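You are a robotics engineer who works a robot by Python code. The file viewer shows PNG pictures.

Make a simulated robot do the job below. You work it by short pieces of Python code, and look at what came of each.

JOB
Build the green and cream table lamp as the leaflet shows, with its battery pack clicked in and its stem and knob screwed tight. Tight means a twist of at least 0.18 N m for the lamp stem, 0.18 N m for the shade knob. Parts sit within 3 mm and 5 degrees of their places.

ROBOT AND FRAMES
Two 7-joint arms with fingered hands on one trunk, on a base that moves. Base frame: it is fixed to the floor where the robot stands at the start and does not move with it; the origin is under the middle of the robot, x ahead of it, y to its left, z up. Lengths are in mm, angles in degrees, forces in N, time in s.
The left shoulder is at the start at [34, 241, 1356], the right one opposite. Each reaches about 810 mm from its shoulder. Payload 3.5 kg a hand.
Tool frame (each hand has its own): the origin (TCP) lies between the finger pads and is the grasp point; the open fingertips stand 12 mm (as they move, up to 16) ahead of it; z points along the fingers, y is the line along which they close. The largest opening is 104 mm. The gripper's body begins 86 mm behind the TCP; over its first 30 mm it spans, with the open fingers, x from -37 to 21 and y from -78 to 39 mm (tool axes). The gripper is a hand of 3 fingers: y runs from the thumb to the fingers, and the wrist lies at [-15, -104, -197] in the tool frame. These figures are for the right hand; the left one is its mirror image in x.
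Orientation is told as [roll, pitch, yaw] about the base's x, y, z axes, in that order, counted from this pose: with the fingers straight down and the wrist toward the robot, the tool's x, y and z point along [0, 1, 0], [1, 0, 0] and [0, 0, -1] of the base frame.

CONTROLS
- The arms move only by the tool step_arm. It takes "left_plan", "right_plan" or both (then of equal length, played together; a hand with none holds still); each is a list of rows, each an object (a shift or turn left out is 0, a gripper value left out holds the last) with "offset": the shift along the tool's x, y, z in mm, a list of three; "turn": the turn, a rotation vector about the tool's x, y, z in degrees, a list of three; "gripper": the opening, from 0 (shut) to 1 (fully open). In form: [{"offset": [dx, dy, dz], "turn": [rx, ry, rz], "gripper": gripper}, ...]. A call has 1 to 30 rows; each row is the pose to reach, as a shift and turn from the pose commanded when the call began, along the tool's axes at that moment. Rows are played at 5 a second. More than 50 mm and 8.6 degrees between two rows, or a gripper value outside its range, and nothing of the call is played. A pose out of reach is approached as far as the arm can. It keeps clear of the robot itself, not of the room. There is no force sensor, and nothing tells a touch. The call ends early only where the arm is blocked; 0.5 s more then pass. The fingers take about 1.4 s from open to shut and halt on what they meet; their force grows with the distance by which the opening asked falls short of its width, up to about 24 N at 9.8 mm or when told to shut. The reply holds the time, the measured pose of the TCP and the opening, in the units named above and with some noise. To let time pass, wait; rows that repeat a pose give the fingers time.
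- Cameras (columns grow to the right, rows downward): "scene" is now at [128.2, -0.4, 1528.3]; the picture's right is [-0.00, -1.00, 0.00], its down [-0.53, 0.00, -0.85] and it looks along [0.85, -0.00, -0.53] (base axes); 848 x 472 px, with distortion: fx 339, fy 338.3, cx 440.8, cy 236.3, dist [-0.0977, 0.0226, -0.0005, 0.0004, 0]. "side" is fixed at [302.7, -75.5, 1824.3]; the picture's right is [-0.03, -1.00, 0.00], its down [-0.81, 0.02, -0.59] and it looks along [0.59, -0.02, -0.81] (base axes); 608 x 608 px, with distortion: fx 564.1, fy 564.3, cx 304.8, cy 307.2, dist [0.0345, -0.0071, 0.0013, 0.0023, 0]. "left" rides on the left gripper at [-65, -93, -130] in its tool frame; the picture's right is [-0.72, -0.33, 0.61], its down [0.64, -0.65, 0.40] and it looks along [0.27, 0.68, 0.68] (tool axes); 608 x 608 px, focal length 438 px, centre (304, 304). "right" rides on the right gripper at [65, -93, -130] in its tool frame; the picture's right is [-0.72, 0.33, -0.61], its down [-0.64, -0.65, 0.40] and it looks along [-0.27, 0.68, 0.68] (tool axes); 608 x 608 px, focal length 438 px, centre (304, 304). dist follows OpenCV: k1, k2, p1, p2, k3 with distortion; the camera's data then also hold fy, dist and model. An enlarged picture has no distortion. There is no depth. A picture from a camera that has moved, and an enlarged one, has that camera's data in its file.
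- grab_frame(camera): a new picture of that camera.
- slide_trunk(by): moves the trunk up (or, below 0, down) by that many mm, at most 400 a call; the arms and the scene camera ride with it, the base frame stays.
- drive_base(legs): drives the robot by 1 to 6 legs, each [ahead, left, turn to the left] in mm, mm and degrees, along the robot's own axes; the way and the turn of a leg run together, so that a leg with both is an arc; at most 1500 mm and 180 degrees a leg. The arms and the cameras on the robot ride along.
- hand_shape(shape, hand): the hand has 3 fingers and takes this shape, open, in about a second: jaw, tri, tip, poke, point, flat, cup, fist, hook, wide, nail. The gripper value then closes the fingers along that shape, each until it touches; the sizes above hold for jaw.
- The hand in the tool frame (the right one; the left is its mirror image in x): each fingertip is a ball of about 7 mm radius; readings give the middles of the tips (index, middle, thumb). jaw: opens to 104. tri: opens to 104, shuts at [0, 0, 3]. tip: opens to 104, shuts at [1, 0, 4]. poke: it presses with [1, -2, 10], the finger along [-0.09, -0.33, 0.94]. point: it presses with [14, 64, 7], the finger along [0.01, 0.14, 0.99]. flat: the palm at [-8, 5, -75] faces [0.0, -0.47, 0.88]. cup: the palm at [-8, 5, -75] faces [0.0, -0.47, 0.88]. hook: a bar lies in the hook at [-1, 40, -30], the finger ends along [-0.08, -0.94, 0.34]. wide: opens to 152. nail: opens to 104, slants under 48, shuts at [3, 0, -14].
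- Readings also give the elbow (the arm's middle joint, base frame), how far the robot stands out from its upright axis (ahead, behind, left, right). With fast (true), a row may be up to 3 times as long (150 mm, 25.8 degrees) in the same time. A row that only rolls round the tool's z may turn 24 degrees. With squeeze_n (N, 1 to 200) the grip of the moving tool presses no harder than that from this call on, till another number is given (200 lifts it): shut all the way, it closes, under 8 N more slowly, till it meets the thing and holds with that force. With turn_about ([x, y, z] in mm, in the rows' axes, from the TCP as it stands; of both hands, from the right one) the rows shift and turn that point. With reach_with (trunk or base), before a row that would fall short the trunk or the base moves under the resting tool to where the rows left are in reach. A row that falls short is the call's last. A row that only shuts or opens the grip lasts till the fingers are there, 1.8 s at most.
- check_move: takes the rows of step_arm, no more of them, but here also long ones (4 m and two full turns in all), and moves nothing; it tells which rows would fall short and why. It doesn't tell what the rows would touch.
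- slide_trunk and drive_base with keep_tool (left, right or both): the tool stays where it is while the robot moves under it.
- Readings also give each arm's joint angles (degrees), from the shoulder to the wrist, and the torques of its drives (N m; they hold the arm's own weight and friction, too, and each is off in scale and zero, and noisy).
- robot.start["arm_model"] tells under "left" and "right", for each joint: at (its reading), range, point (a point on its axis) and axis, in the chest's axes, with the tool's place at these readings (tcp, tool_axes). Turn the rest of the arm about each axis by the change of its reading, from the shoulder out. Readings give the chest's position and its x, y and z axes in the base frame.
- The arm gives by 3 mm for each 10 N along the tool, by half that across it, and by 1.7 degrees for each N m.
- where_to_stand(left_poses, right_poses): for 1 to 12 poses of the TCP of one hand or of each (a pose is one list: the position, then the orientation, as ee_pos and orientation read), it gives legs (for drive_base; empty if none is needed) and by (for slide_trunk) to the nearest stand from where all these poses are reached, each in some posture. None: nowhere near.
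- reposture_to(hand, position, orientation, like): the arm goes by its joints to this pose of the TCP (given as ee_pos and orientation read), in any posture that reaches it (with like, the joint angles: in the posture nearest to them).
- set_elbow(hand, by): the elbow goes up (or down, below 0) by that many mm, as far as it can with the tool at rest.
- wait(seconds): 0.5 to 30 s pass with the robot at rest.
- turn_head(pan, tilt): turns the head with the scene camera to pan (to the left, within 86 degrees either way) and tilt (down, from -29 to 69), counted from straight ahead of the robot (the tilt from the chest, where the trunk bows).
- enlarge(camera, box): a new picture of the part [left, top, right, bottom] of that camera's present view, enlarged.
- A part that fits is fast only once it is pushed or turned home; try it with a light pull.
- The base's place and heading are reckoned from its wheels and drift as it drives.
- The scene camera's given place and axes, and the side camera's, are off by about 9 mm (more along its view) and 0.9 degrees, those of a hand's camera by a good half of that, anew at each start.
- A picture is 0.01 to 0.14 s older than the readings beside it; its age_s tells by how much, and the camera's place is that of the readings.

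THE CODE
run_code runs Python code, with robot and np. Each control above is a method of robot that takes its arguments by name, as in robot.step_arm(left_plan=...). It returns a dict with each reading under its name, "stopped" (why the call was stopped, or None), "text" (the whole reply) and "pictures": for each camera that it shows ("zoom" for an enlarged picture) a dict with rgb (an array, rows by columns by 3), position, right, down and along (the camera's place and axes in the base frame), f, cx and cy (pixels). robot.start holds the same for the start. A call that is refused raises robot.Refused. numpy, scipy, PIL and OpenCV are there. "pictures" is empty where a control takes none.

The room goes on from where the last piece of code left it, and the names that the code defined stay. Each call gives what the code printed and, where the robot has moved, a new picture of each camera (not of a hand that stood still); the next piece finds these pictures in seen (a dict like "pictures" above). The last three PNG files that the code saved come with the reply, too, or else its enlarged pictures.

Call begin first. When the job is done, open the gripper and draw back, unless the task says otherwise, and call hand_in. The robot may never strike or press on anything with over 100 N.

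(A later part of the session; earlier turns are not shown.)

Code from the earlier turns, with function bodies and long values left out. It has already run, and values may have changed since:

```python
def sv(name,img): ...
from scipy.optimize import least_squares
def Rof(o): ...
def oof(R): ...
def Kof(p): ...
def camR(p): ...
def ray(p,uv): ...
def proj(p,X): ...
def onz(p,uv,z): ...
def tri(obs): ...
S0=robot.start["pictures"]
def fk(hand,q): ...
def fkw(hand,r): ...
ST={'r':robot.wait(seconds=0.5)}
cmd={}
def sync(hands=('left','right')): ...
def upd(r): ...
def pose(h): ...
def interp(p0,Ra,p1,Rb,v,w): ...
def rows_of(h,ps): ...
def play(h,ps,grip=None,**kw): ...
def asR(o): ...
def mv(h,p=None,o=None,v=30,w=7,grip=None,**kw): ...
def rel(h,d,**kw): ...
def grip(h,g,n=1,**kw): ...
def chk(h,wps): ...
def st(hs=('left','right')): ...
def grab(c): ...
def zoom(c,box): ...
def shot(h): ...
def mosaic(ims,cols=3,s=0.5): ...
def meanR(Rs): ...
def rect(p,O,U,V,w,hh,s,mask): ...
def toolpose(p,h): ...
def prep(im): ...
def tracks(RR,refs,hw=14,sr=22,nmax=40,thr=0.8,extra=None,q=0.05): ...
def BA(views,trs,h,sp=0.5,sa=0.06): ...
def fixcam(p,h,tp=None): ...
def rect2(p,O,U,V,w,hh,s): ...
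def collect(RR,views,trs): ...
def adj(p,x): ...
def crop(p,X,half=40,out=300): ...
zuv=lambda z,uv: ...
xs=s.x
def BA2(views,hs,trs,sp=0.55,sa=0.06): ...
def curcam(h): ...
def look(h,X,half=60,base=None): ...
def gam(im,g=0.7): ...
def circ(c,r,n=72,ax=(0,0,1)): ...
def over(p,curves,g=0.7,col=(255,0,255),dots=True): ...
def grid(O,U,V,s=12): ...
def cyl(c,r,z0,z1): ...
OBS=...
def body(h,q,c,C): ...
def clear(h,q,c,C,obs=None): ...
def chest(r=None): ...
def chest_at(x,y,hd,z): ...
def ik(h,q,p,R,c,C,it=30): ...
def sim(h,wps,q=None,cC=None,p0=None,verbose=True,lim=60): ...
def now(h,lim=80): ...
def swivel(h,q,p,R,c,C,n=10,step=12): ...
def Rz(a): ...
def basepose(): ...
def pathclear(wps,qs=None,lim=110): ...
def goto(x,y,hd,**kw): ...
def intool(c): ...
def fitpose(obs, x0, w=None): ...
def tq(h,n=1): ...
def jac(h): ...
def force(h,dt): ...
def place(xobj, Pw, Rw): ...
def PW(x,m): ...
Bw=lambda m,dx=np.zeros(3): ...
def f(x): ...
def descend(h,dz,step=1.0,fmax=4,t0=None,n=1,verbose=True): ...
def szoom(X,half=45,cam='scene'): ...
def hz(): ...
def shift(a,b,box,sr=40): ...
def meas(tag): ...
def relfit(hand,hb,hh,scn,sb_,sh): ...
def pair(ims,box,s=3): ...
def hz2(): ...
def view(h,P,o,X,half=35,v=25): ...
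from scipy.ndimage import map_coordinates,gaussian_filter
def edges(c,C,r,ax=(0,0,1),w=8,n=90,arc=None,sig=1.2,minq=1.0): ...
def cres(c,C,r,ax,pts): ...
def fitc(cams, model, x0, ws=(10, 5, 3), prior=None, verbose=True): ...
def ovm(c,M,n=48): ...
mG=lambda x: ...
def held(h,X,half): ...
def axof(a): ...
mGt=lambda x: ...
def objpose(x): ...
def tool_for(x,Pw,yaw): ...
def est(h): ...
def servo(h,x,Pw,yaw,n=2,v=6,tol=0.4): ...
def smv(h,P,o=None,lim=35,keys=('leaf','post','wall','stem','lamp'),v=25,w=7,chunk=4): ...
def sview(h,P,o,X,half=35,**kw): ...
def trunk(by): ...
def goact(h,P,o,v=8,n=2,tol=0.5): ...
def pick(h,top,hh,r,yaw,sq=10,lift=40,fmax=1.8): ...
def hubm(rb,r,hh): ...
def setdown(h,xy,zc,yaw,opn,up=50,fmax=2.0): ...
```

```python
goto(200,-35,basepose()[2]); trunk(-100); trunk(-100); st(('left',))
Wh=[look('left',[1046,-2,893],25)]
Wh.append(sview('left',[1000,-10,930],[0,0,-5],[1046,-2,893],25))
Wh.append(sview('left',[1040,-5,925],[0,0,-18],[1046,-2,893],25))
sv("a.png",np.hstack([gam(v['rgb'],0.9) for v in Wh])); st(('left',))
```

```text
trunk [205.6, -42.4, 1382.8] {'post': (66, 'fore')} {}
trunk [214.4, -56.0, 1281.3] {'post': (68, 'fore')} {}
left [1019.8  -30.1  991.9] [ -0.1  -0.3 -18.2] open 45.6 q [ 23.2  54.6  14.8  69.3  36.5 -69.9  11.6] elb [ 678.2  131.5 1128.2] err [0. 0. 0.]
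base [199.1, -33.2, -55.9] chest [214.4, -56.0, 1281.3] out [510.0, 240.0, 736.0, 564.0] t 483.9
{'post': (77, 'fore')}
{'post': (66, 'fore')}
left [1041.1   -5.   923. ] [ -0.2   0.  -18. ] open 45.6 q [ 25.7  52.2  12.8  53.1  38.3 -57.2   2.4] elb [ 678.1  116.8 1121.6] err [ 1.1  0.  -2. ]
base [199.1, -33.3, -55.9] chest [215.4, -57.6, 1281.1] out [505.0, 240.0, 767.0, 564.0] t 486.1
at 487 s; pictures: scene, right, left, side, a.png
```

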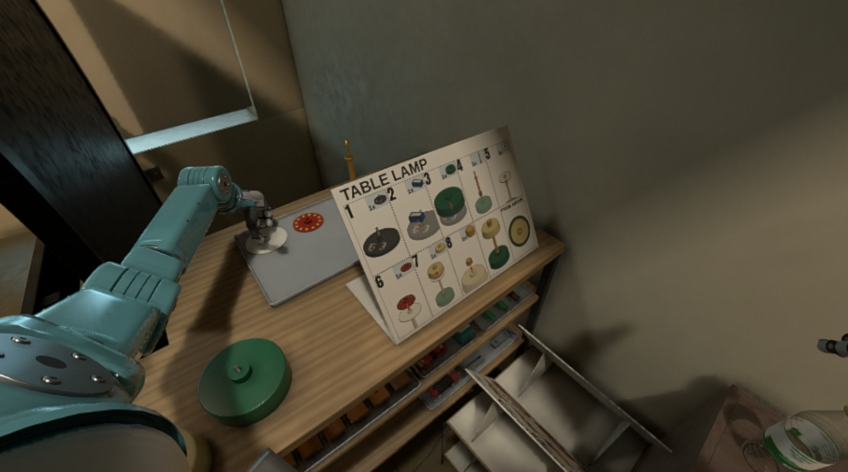

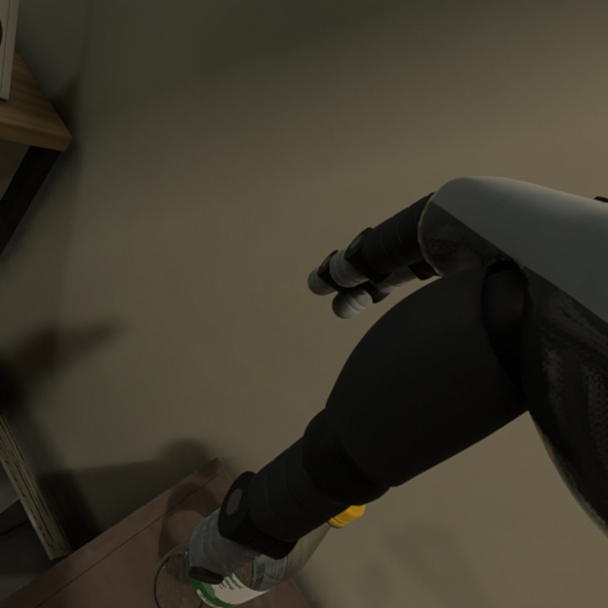

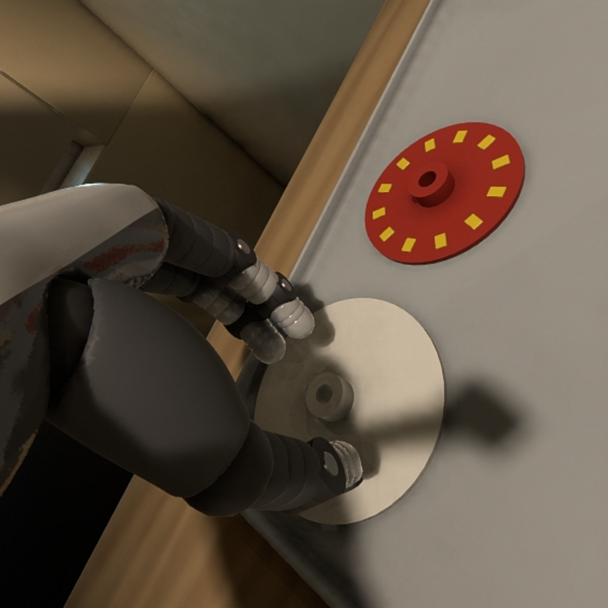

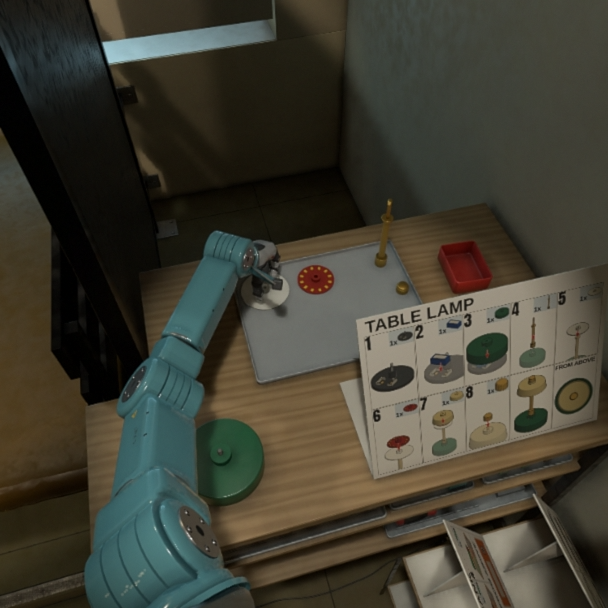

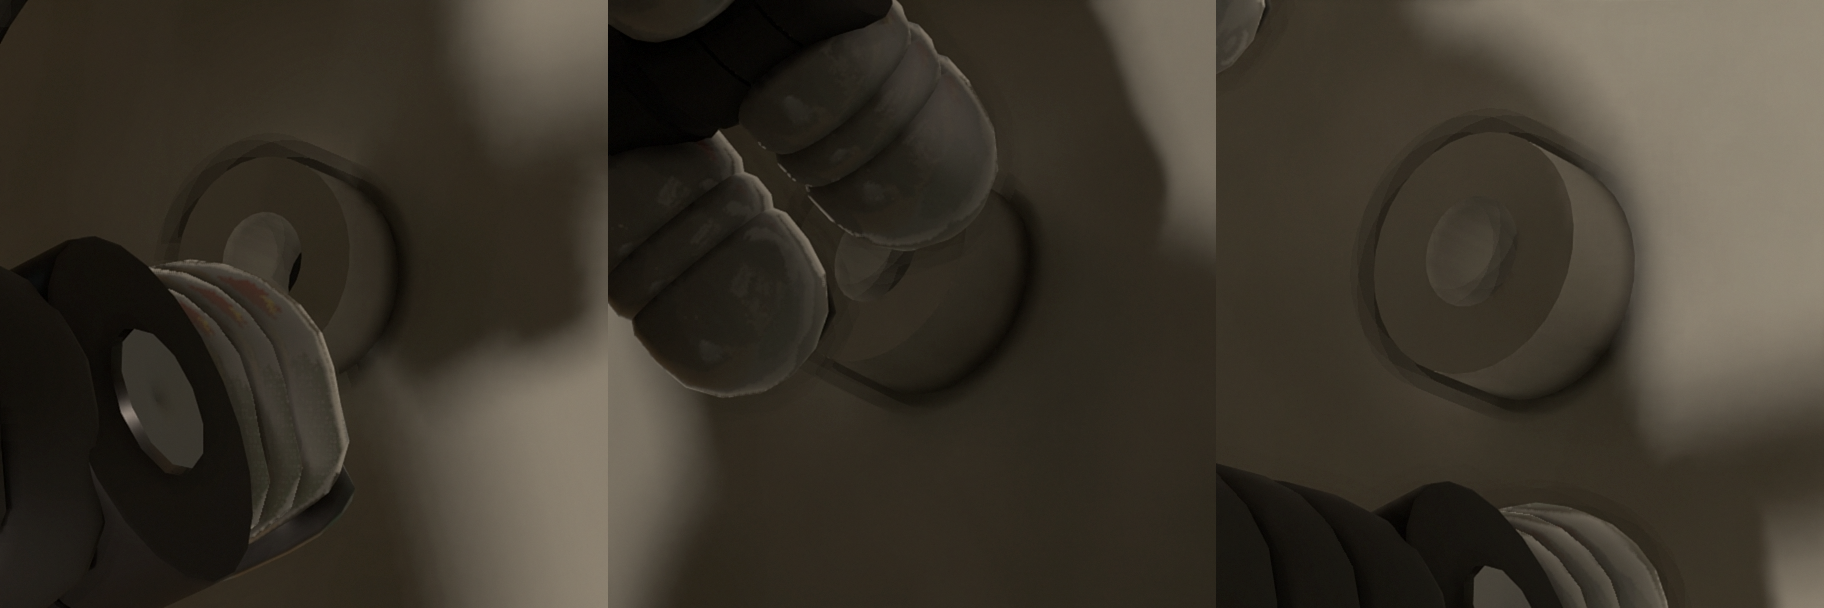

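```python
w0=onz(Wh[2],(1472-1216,251),896); print(w0)
xw=fitc(Wh[2:],lambda x:mG(np.r_[x[:3],4.55,x[3:]]),np.r_[w0,10,10],ws=(12,6,3))
c_=curcam('left'); r0=onz(c_,(427,179),896); Rd=look('left',r0,25,base=c_)
xr=fitc([Rd],lambda x:mG(np.r_[x[:3],4.55,x[3:]]),np.r_[r0,10,10],ws=(16,8,3))
print(tri([(Wh[0],(263,258)),(Wh[2],(256,251))]))
sv("a.png",np.hstack([ovm(Wh[2],mG(np.r_[xw[:3],4.55,xw[3:]])),ovm(Rd,mG(np.r_[xr[:3],4.55,xr[3:]]))]))
```

```text
[1051.2   -3.1  896. ]
fit [1050.25, -3.41, 897.31, 9.91, 8.97] n [[84, 87, 38]] med 0.12
fit [1077.76, -111.97, 896.6, 9.97, 9.0] n [[90, 88, 40]] med 0.04
(array([1050. ,   -3.3,  897.6]), array([0.2, 0.2]))
at 487 s; pictures: a.png
```

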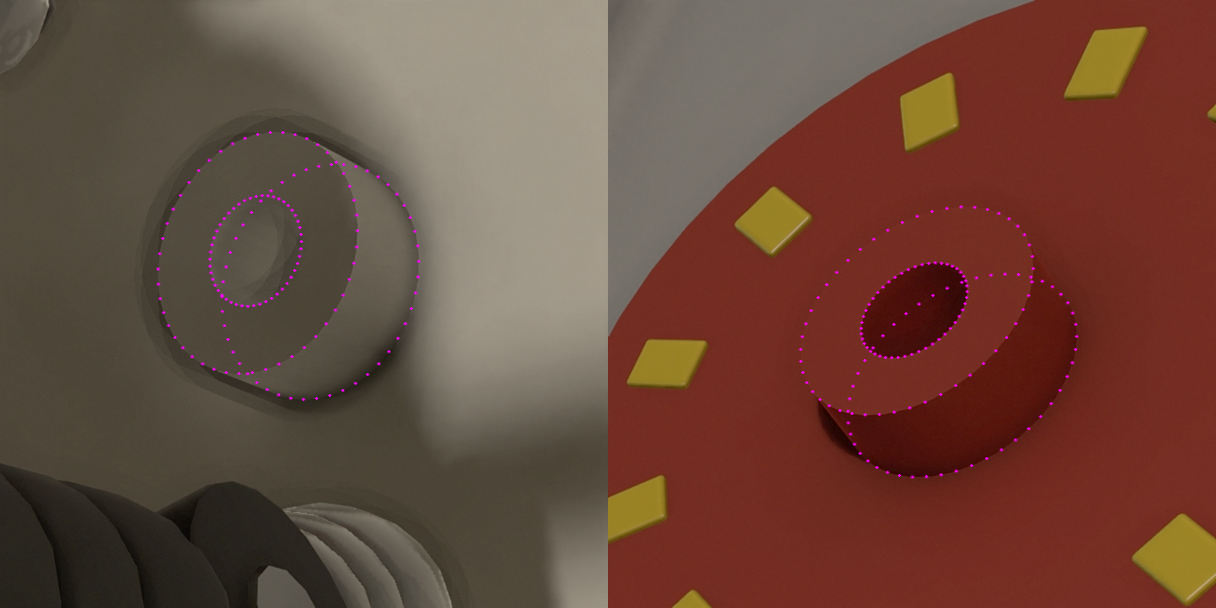

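```python
def pick(h,top,hh,r,yaw,sq=10,lift=40,fmax=1.8,keep=0.0,gap=14):
    grip(h,min(1,(2*r+gap)/104))
    goact(h,[top[0],top[1],top[2]+16],[0,0,yaw],v=12)
    mv(h,np.r_[cmd[h][0][:2],top[2]-hh+11+3],None,v=5)
    t0,Fz=descend(h,8,step=1,fmax=fmax,n=2,verbose=False); print('touch',cmd[h][0],est(h)[0],Fz)
    d=max(0,-Fz[2])/2.0-keep
    if d>0.2: rel(h,[0,0,d])
    grip(h,0.0,squeeze_n=sq); print(ST['r'][h+'_opening'],ST['r'][h+'_fingertips'])
    rel(h,[0,0,9],v=3)
    if lift>9: rel(h,[0,0,lift-9],v=10)
    print(ST['r'][h+'_opening'])
pick('left',[1050.6,-3.5,896.8],9,10,-18,sq=7,lift=15,keep=0.5)
mD=hubm(4.55,10,9); g=held('left',[0,0,2],22); xW=fitc([g],mD,[0,-1,1.5,0,0],ws=(25,14,6,3)); sv("a.png",ovm(g,mD(xW)))
```

```text
touch [1050.5   -3.2  897.8] [1049.8   -3.1  899. ] [-0.4  0.6 -3.1]
13.0 [[-8.9, 14.6, 3.8], [9.6, 18.4, 4.4], [0.5, -12.0, 2.6]]
13.9
fit [0.56, -0.8, 0.04, -6.51, -1.42] n [[26, 43, 27]] med 1.02
at 498 s; pictures: scene, left, side, a.png
```

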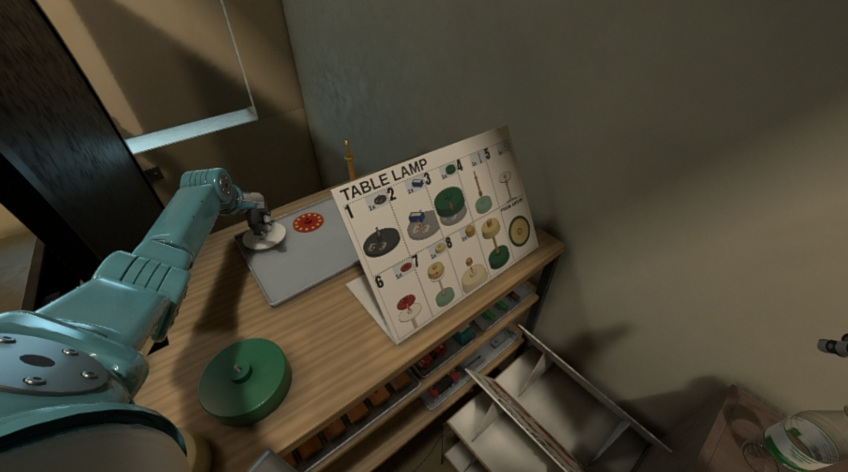

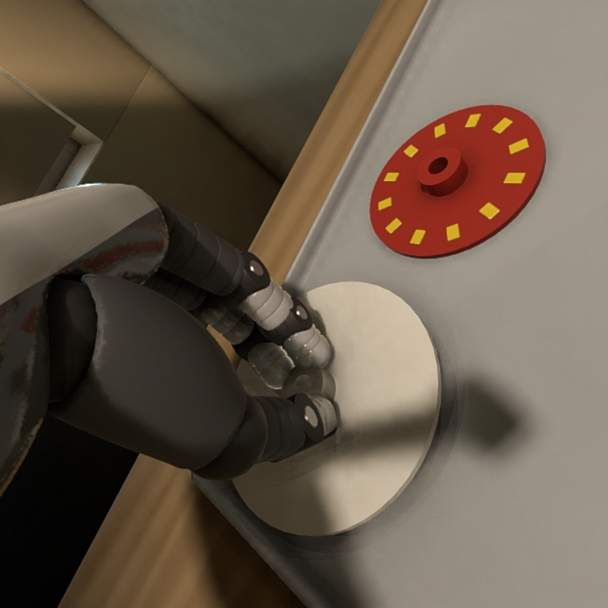

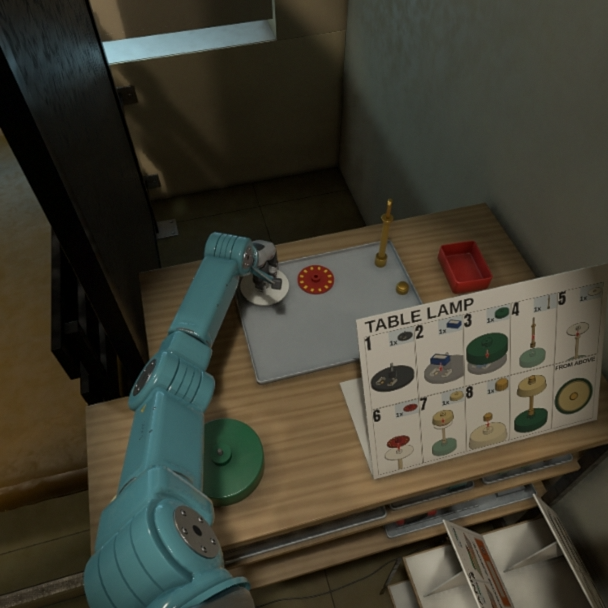

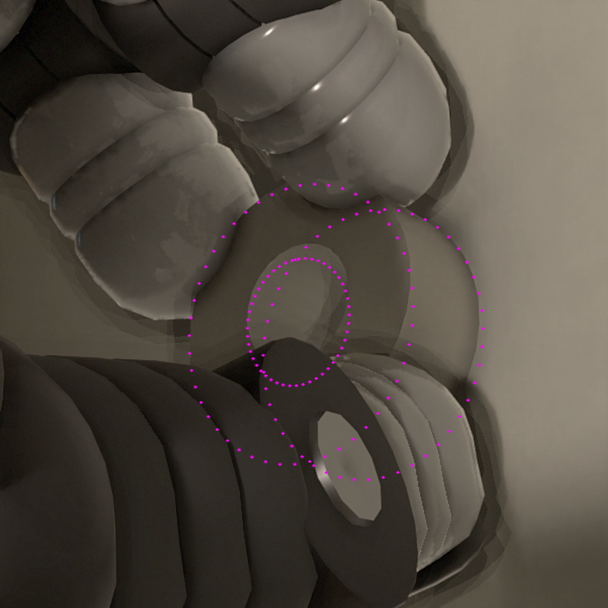

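```python
def discm(R_,hh=9,rb=4.55,r=10): return lambda x:[(x[:3]-hh*axof(x[3:5]),R_ if R_ else x[5],axof(x[3:5]),None),(x[:3],rb,axof(x[3:5]),None)]
def rimfit(g,R_,x0,hh=9,ws=(20,10,4,3)):
    m=lambda x:[(x[:3]-hh*axof(x[3:5]),R_,axof(x[3:5]),None)]
    return fitc([g],m,x0,ws=ws),m
cw=intool(curcam('left'))
wv=dict(S0['side']); zw=adj(zoom('side',[220,240,340,360]),xs)
print(ST['r']['left_fingertips'])
g=held('left',[0,0,10],68)
x_=fitc([g],discm(None),[0,0.5,1.5,0,0,55],ws=(24,12,5,3))
robot.wait(seconds=4)
g2=held('left',[0,0,10],68); x2=fitc([g2],discm(None),x_,ws=(8,5,3)); print(ST['r']['left_fingertips'])
sv("a.png",ovm(g2,discm(None)(x2),72))
```

```text
[[-9.2, 13.0, 3.7], [8.2, 16.2, 2.9], [1.4, -12.4, 2.4]]
fit [-2.93, -3.89, -5.22, -1.55, 3.65, 48.33] n [[70, 61]] med 0.39
fit [0.41, 0.77, 1.12, -0.23, 1.83, 50.71] n [[73, 73]] med 0.15
[[-9.2, 13.0, 3.7], [8.2, 16.2, 2.9], [1.4, -12.4, 2.4]]
at 502 s; pictures: scene, side, a.png
```

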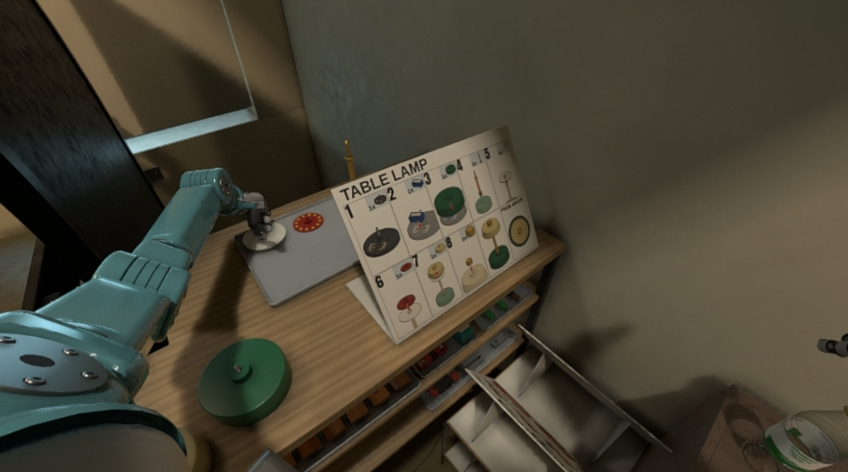

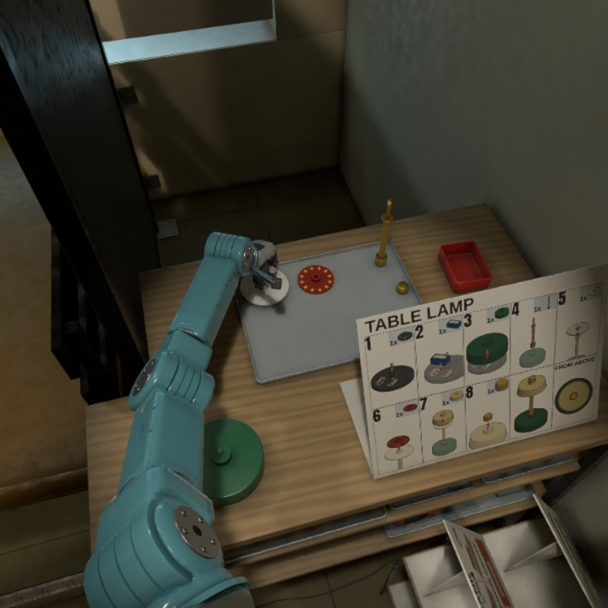

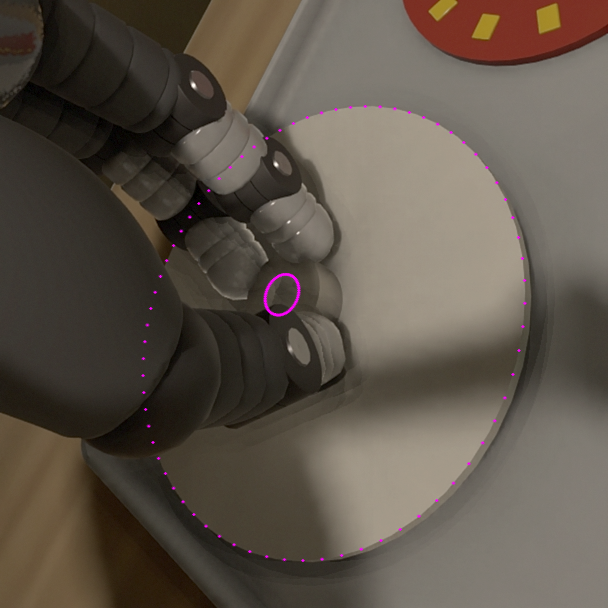

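```python
smv('left',[1030,-20,1010],v=15); trunk(210); st(('left',))
pathclear([(40,0,basepose()[2])])
goto(40,0,basepose()[2]); smv('left',[700,-140,1220],[0,0,-55],v=20); st(('left',))
pathclear([(40,0,-28)])
goto(40,0,-28); st(('left',)); trunk(-160)
```

```text
trunk [200.1, -36.9, 1490.7] {'post': (71, 'fore')} {}
left [1029.1  -19.2 1218. ] [ -0.1   0.  -18. ] open 10.8 q [ 31.9  53.3  10.8  59.5  33.  -70.2   6.2] elb [ 680.4  124.4 1356.9] err [0. 0. 0.]
base [199.1, -33.3, -55.9] chest [200.1, -36.9, 1490.7] out [504.0, 240.0, 744.0, 556.0] t 507.3
[ 40.    0.  -55.9] {'l:post': (71, 'fore')} L tcp [ 870.2   12.9 1218.1]
left [ 696.3 -142.5 1223. ] [  0.2   0.  -54.8] open 10.8 q [ 21.1  45.7   5.7  95.3  45.2 -81.5   0.7] elb [ 485.9  151.  1303.2] err [-3.7 -2.5  3. ]
base [38.5, -4.0, -56.1] chest [40.9, -4.4, 1491.0] out [537.0, 240.0, 541.0, 556.0] t 513.5
[ 40.   0. -28.] {'l:post': (67, 'fing')} L tcp [ 684.5  189.4 1223.5]
left [ 687.2  184.7 1223.7] [  0.1   0.1 -27.2] open 10.8 q [ 21.1  45.7   5.7  95.2  45.2 -81.5   0.7] elb [ 364.   344.9 1305.4] err [0. 0. 0.]
base [39.1, 0.5, -28.1] chest [43.6, 0.1, 1490.2] out [537.0, 240.0, 541.0, 557.0] t 515.7
trunk [56.3, -6.8, 1333.9] {'post': (67, 'fing')} {}
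at 518 s; pictures: scene, right, left, side
```

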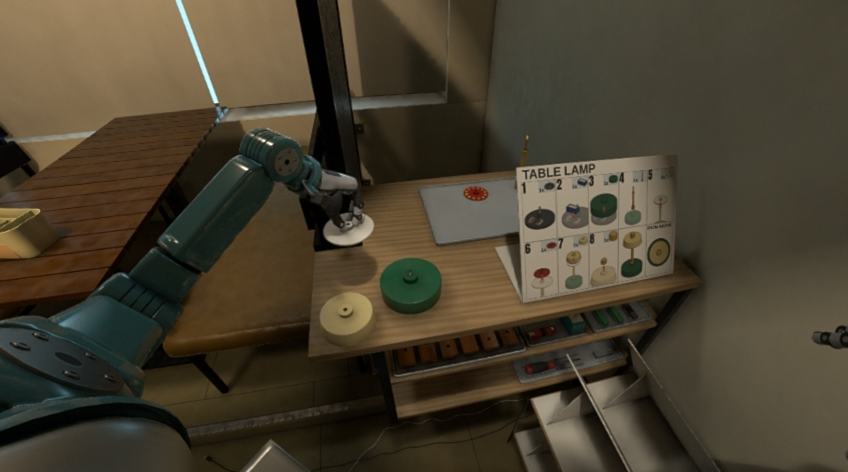

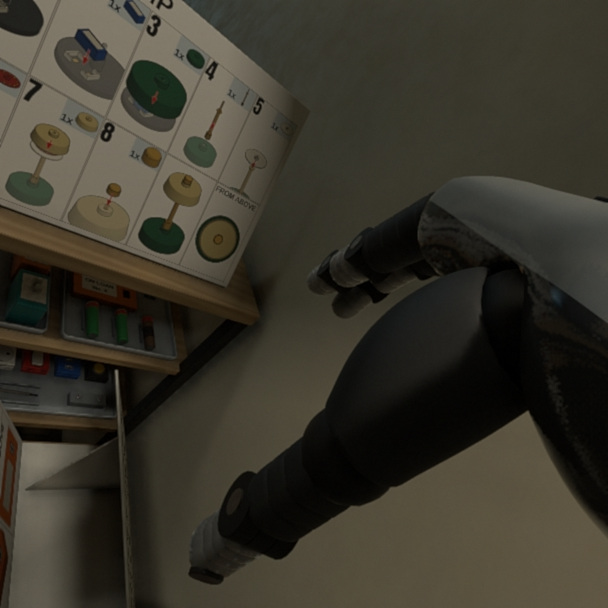

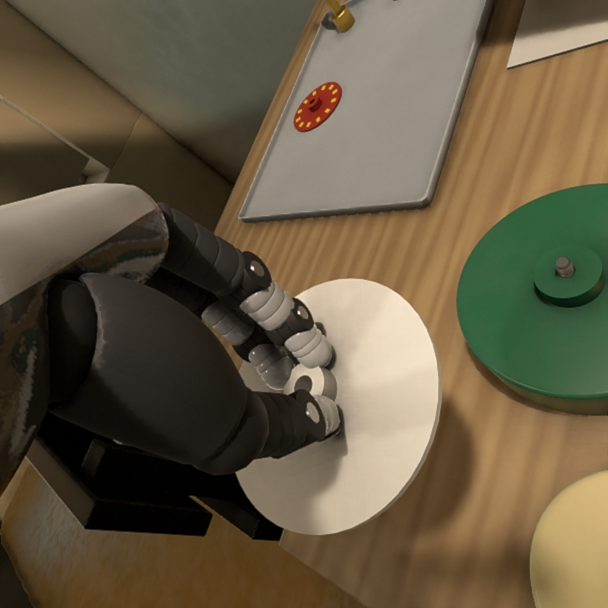

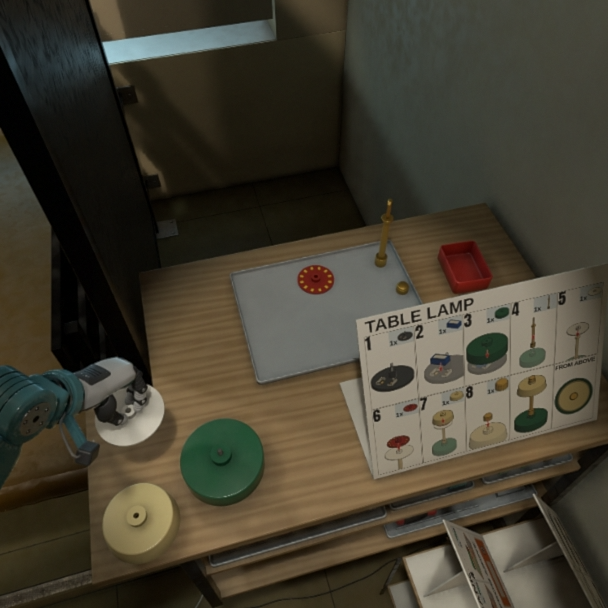

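```python
print(onz(curcam('left'),(561,263),947.3))
smv('left',[712,197,960],[0,0,-35],lim=30)
setdown('left',(712,197),895,-35,0.34,up=70); st(('left',))
smv('left',[670,150,1040],[0,0,-25],lim=30); trunk(150); pathclear([(39,0,-64)])
```

```text
[669.4  62.1 947.3]
touch [712. 197. 892.] [713.1 196.3 895. ] [ 0.5 -0.3 -4.7]
left [713.4 196.3 964.4] [  0.1  -0.1 -34.9] open 34.4 q [ 19.4  46.7  -0.9  78.8  54.7 -62.4 -16. ] elb [ 369.6  348.7 1142.2] err [ 1.4 -0.7  0.3]
base [39.2, 0.5, -28.0] chest [55.5, -8.0, 1332.5] out [563.0, 240.0, 560.0, 561.0] t 534.1
trunk [43.7, -0.9, 1480.6] {} {}
[ 39.   0. -64.] {'l:leaf': (106, 'fing'), 'l:post': (97, 'fing')} L tcp [ 636.8 -250.7 1189.4]
at 538 s; pictures: scene, right, left, side
```

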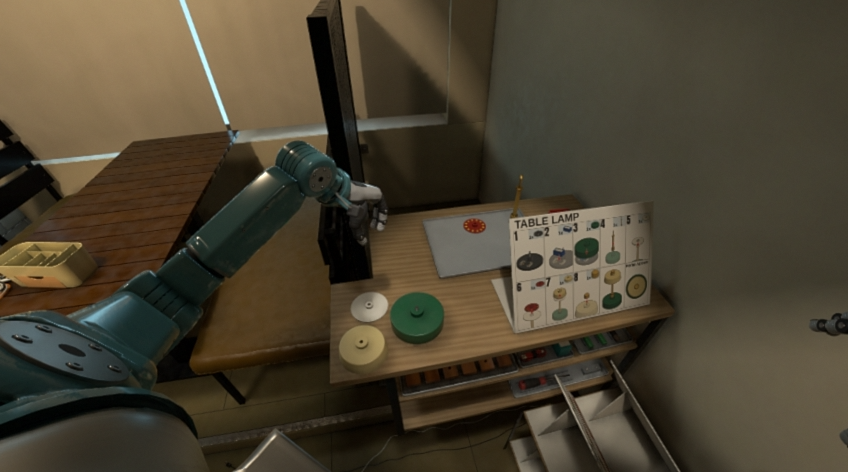

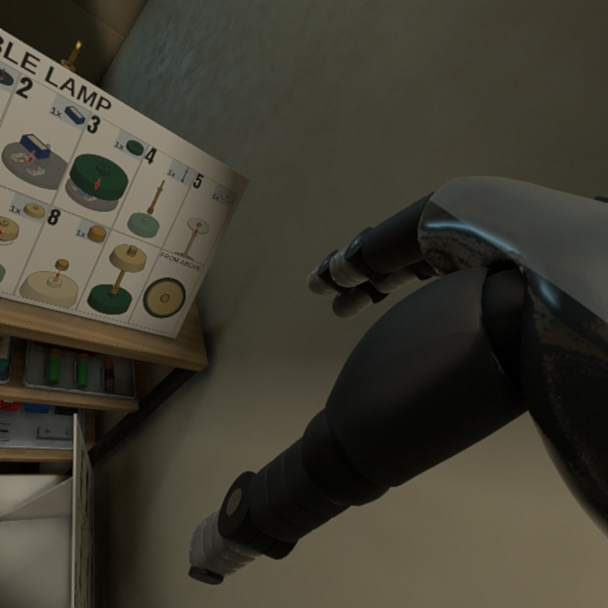

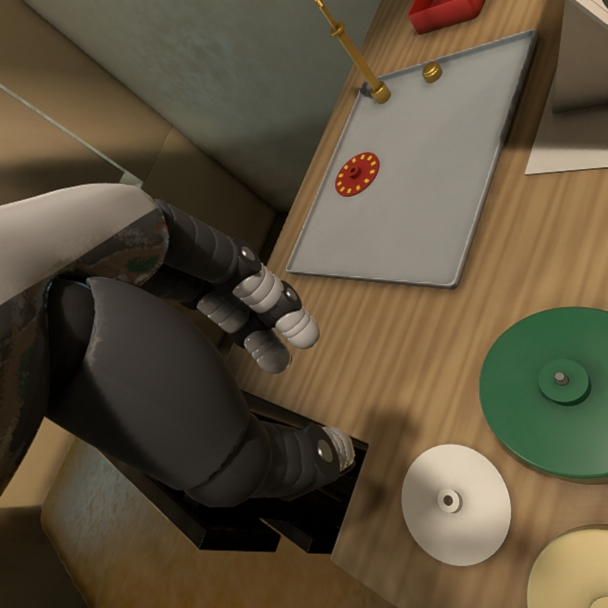

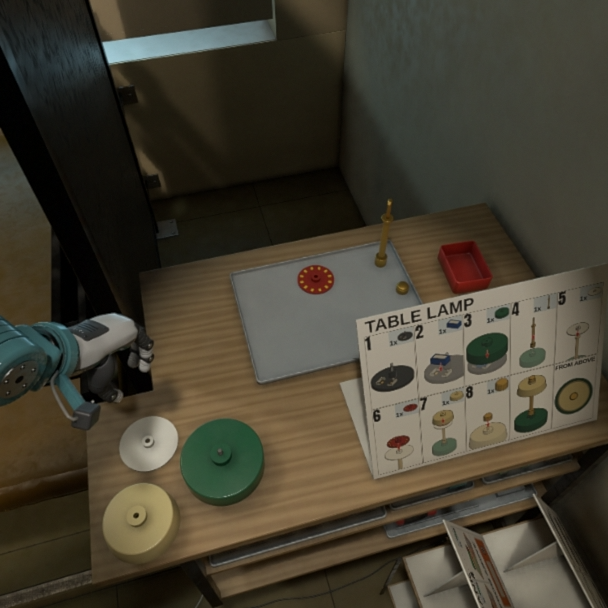

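```python
rel('left',[0,0,25]); goto(39,0,-64)
smv('left',[850,-75,1210],[0,0,-27]); st(('left',))
pathclear([(240,-30,basepose()[2])])
```

```text
left [ 851.2  -76.4 1210.8] [ -0.1   0.  -26.9] open 34.4 q [ 15.3  62.2  12.9  68.8  45.3 -68.1  13. ] elb [ 539.1  140.5 1354.4] err [ 1.2 -1.4  0.8]
base [41.5, 2.7, -64.5] chest [42.6, -1.5, 1480.0] out [504.0, 240.0, 752.0, 556.0] t 544.3
[240.  -30.  -64.5] {'l:post': (53, 'up')} L tcp [1050.5 -108.2 1211.7]
at 544 s; pictures: scene, right, left, side
```

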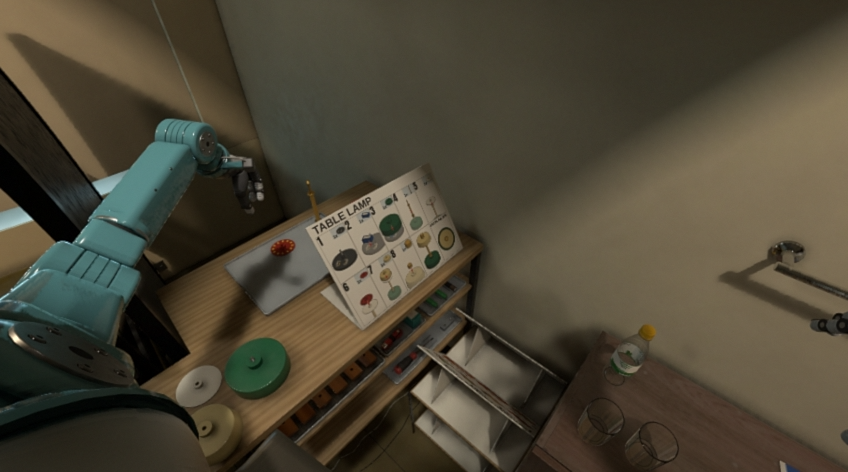

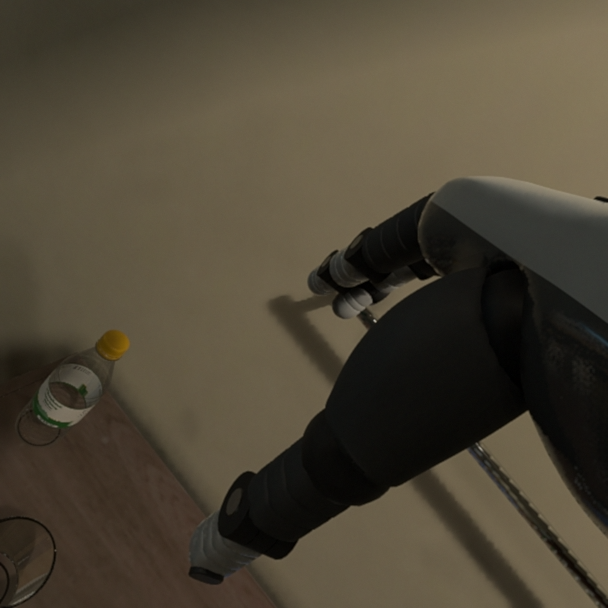

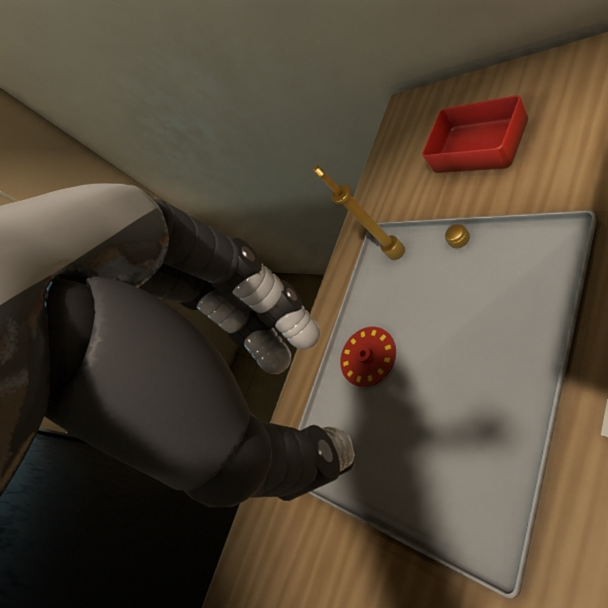

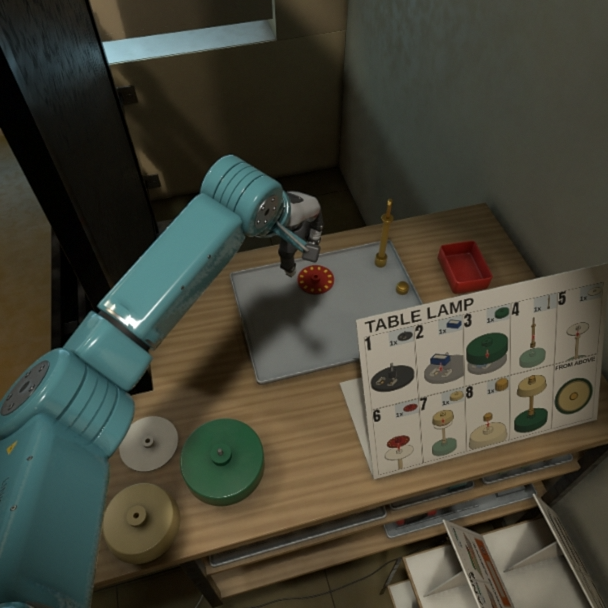

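```python
smv('left',[868,-80,1210]); goto(228,-32,basepose()[2]); trunk(-100); trunk(-110); st(('left',))
Rd=[sview('left',[1065,-105,930],[0,0,-27],[1076,-111,893],25)]
def findhub(c,guess,rb,r,hh):
    # coarse search of the hub by edge score, then fit
    g=np.array(guess,float); G=[gaussian_filter(gam(c['rgb'],0.6)[...,k].astype(float),2.0) for k in range(3)]
    M=np.sqrt(sum(np.gradient(x)[0]**2+np.gradient(x)[1]**2 for x in G)); M=np.minimum(M,np.percentile(M,97))
    P=np.vstack([circ(g,rb,40),circ(g,r,40)]); best=(-1,None)
    for dx in np.arange(-9,9.1,0.4):
        for dy in np.arange(-9,9.1,0.4):
            cc=(P+[dx,dy,0]-c['position'])@camR(c).T; u=cc[:,0]/cc[:,2]*c['f']+c['cx']-.5; v=cc[:,1]/cc[:,2]*c['f']+c['cy']-.5
            s=map_coordinates(M,[v,u],order=1).mean()
            if s>best[0]: best=(s,g+[dx,dy,0])
    return fitc([c],lambda x:mG(np.r_[x,rb,r,hh]),best[1],ws=(8,5,3))
xr=findhub(Rd[0],[1076,-111,896.7],4.55,10,9); sv("a.png",ovm(Rd[0],mG(np.r_[xr,4.55,10,9])))
```

```text
trunk [231.2, -48.5, 1382.4] {'post': (84, 'up')} {}
trunk [239.7, -64.6, 1269.8] {'post': (85, 'up'), 'stem': (74, 'fing')} {}
left [1056.6 -121.  1003.1] [  0.1  -0.1 -27. ] open 34.4 q [ 20.   59.   20.7  67.4  41.6 -71.    6.4] elb [ 732.6   74.1 1131.4] err [0. 0. 0.]
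base [228.7, -40.2, -64.9] chest [239.7, -64.6, 1269.8] out [504.0, 240.0, 767.0, 565.0] t 550.8
{}
fit [1076.64, -111.03, 896.61] n [[87, 88, 42]] med 0.05
at 553 s; pictures: scene, right, left, side, a.png
```

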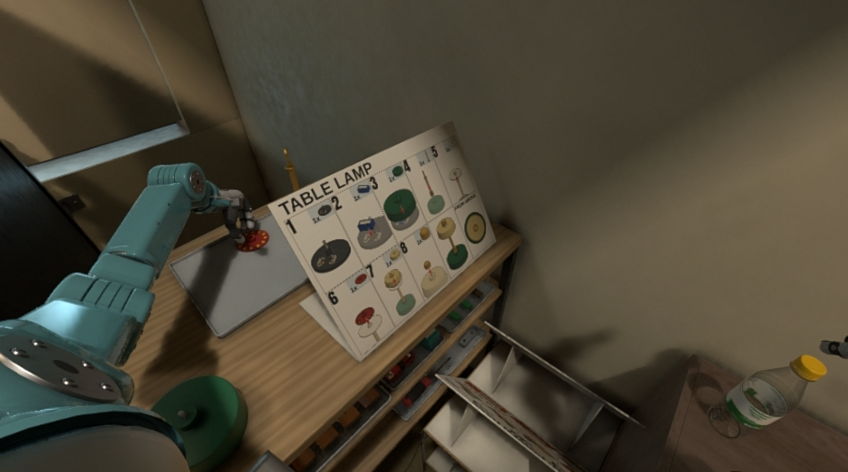

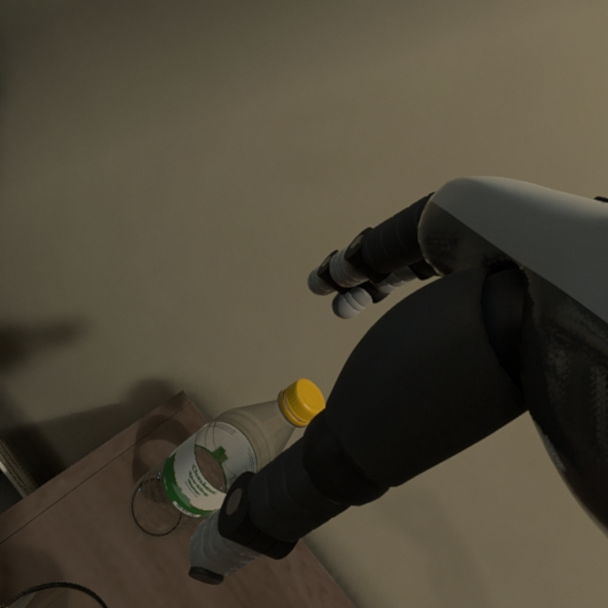

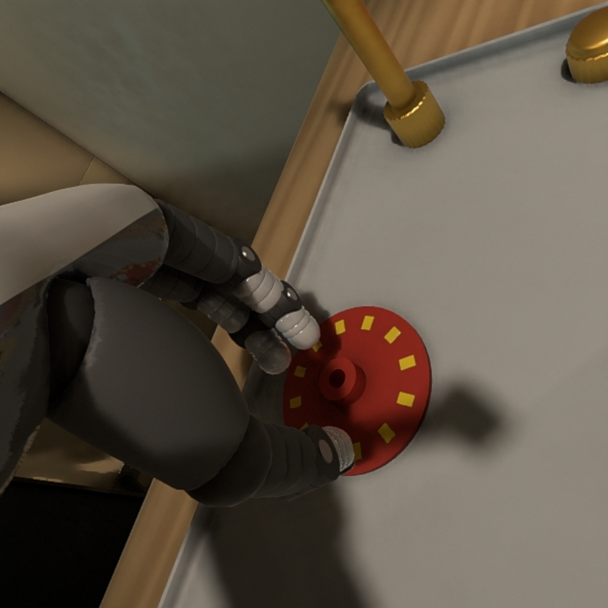

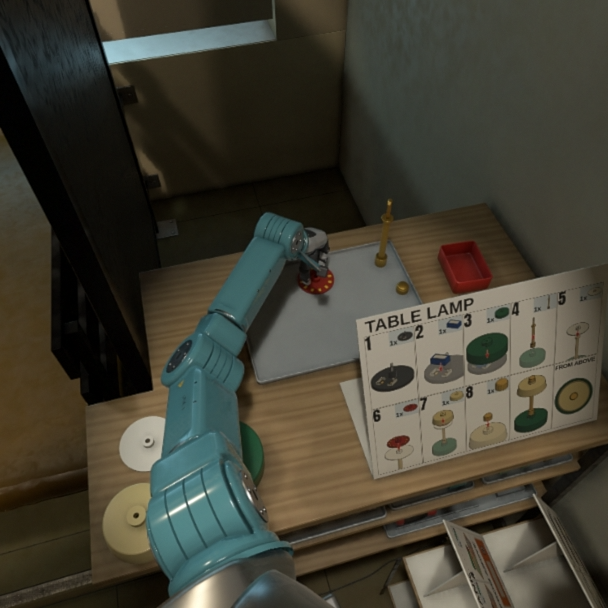

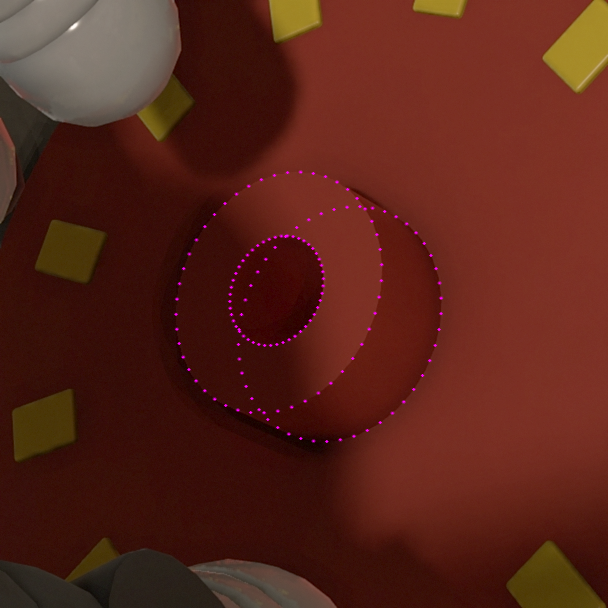

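```python
rel('right',[0,0,50],v=15)
pick('left',xr,9,10,-27,sq=7,lift=15,keep=0.5,gap=12)
g=held('left',[0,0,10],55); x_=fitc([g],discm(None),[0.3,0.5,1.2,0,0,38],ws=(24,12,5,3)); x_=fitc([g],discm(None),x_,ws=(5,3))
sv("a.png",ovm(g,discm(None)(x_),72)); print(ST['r']['left_fingertips'])
```

```text
touch [1077.7 -111.4  900.6] [1075.9 -111.   899.5] [ 0.4  0.3 -2.2]
17.4 [[-9.5, 14.2, 3.8], [9.0, 16.1, 4.0], [-0.5, -16.3, 3.2]]
10.4
fit [-21.25, -27.95, -35.98, -6.41, 6.4, 26.95] n [[48, 55]] med 0.55
fit [-21.59, -28.75, -36.92, -6.37, 6.22, 26.82] n [[52, 60]] med 0.72
[[-9.3, 10.1, 3.8], [7.5, 11.6, 4.0], [0.0, -15.8, 2.2]]
at 563 s; pictures: scene, right, left, side, a.png
```

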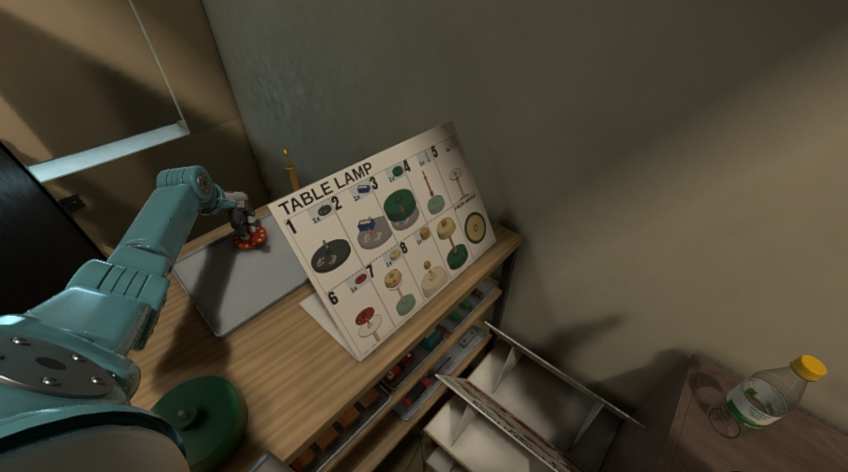

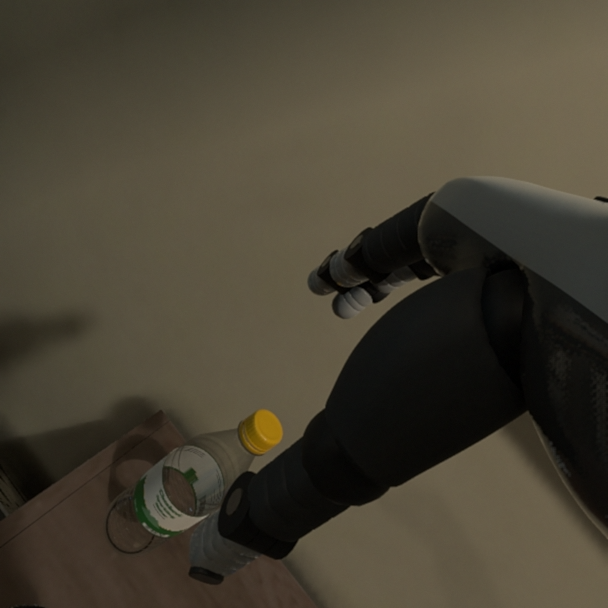

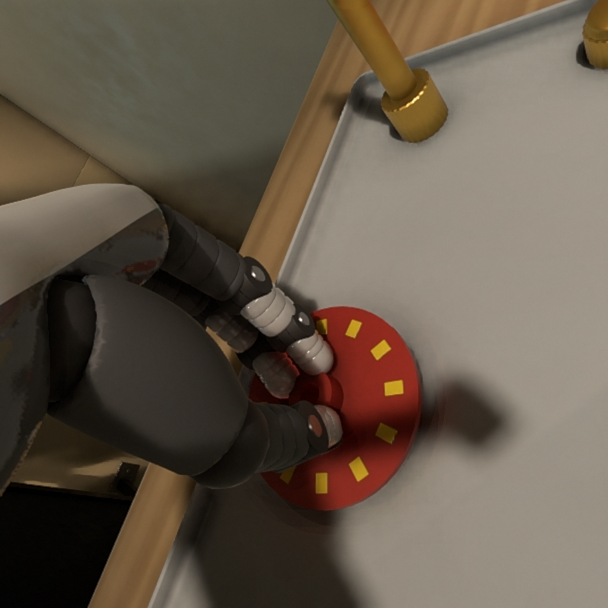

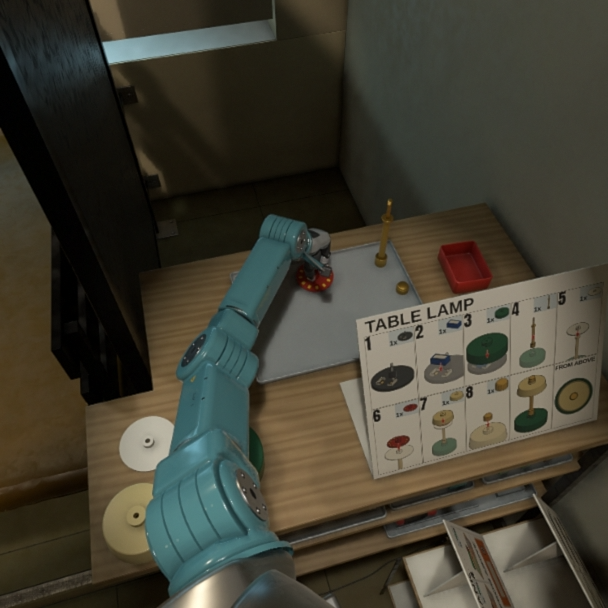

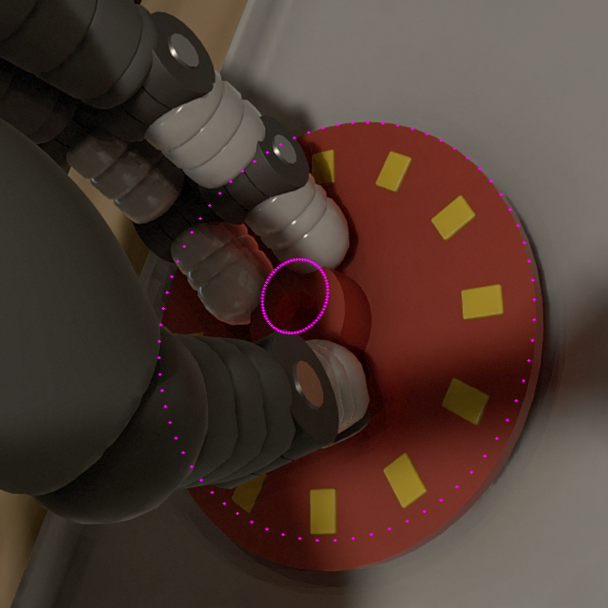

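```python
def fitpts(c,model,pts,x0,prior=None):
    f=lambda y:np.concatenate([cres(c,C,r,ax,np.array(p,float).reshape(-1,2)) for (C,r,ax,arc),p in zip(model(y),pts)]+([prior(y)] if prior else []))
    s=least_squares(f,np.array(x0,float)); print('pts fit',np.round(s.x,2).tolist(),np.round(np.abs(s.fun).max(),1)); return s.x
Rt=look('left',[1076,-111,888],55)
gz=held('left',[0,0,3],20); sv("a.png",gam(gz['rgb'],0.5))
rim=[(310,130),(370,122),(440,141),(500,196),(529,260),(536,330),(520,420),(470,500),(400,557),(330,572),(260,556),(200,505),(165,310),(175,272)]
for R_ in (38,39,40): xR=fitpts(g,lambda x:discm(R_)(x)[:1],[rim],[0,-1,2,0,0])
```

```text
pts fit [-3.1, -7.51, -3.52, -5.58, 0.76] 1.8
pts fit [-1.43, -5.2, -0.06, -5.58, 0.76] 1.8
pts fit [0.25, -2.88, 3.39, -5.58, 0.76] 1.8
at 563 s; pictures: a.png
```

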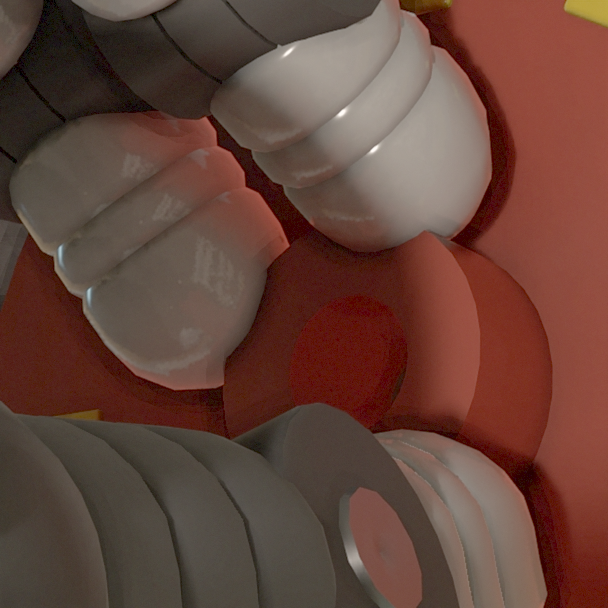

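```python
mv('left',np.r_[cmd['left'][0][:2],905],None,v=4); t0,Fz=descend('left',8,step=1,fmax=3.5,n=2)
grip('left',0.31); rel('left',[0,0,22],v=8); robot.wait(seconds=0.5)
c_=look('left',[1076,-111,893],25); xr=findhub(c_,[1076,-111,896.7],4.55,10,9); sv("a.png",ovm(c_,mG(np.r_[xr,4.55,10,9])))
```

```text
1 cmd z 904.0 at [1076.2 -110.2  902.9] F [-0.1 -0.2 -0.3]
2 cmd z 903.0 at [1075.8 -110.3  901. ] F [ 0.1 -0.4 -0.6]
3 cmd z 902.0 at [1076.1 -111.3  900.7] F [-0.3  0.1 -0. ]
4 cmd z 901.0 at [1076.3 -111.3  900.7] F [-0.6 -0.  -0.9]
5 cmd z 900.0 at [1076.2 -110.4  899.4] F [ 0.4 -0.2 -2.2]
6 cmd z 899.0 at [1076.4 -111.6  899. ] F [ 0.3 -0.4 -3.7]
fit [1076.52, -110.9, 896.88] n [[90, 83, 39]] med 0.47
at 574 s; pictures: scene, left, side, a.png
```

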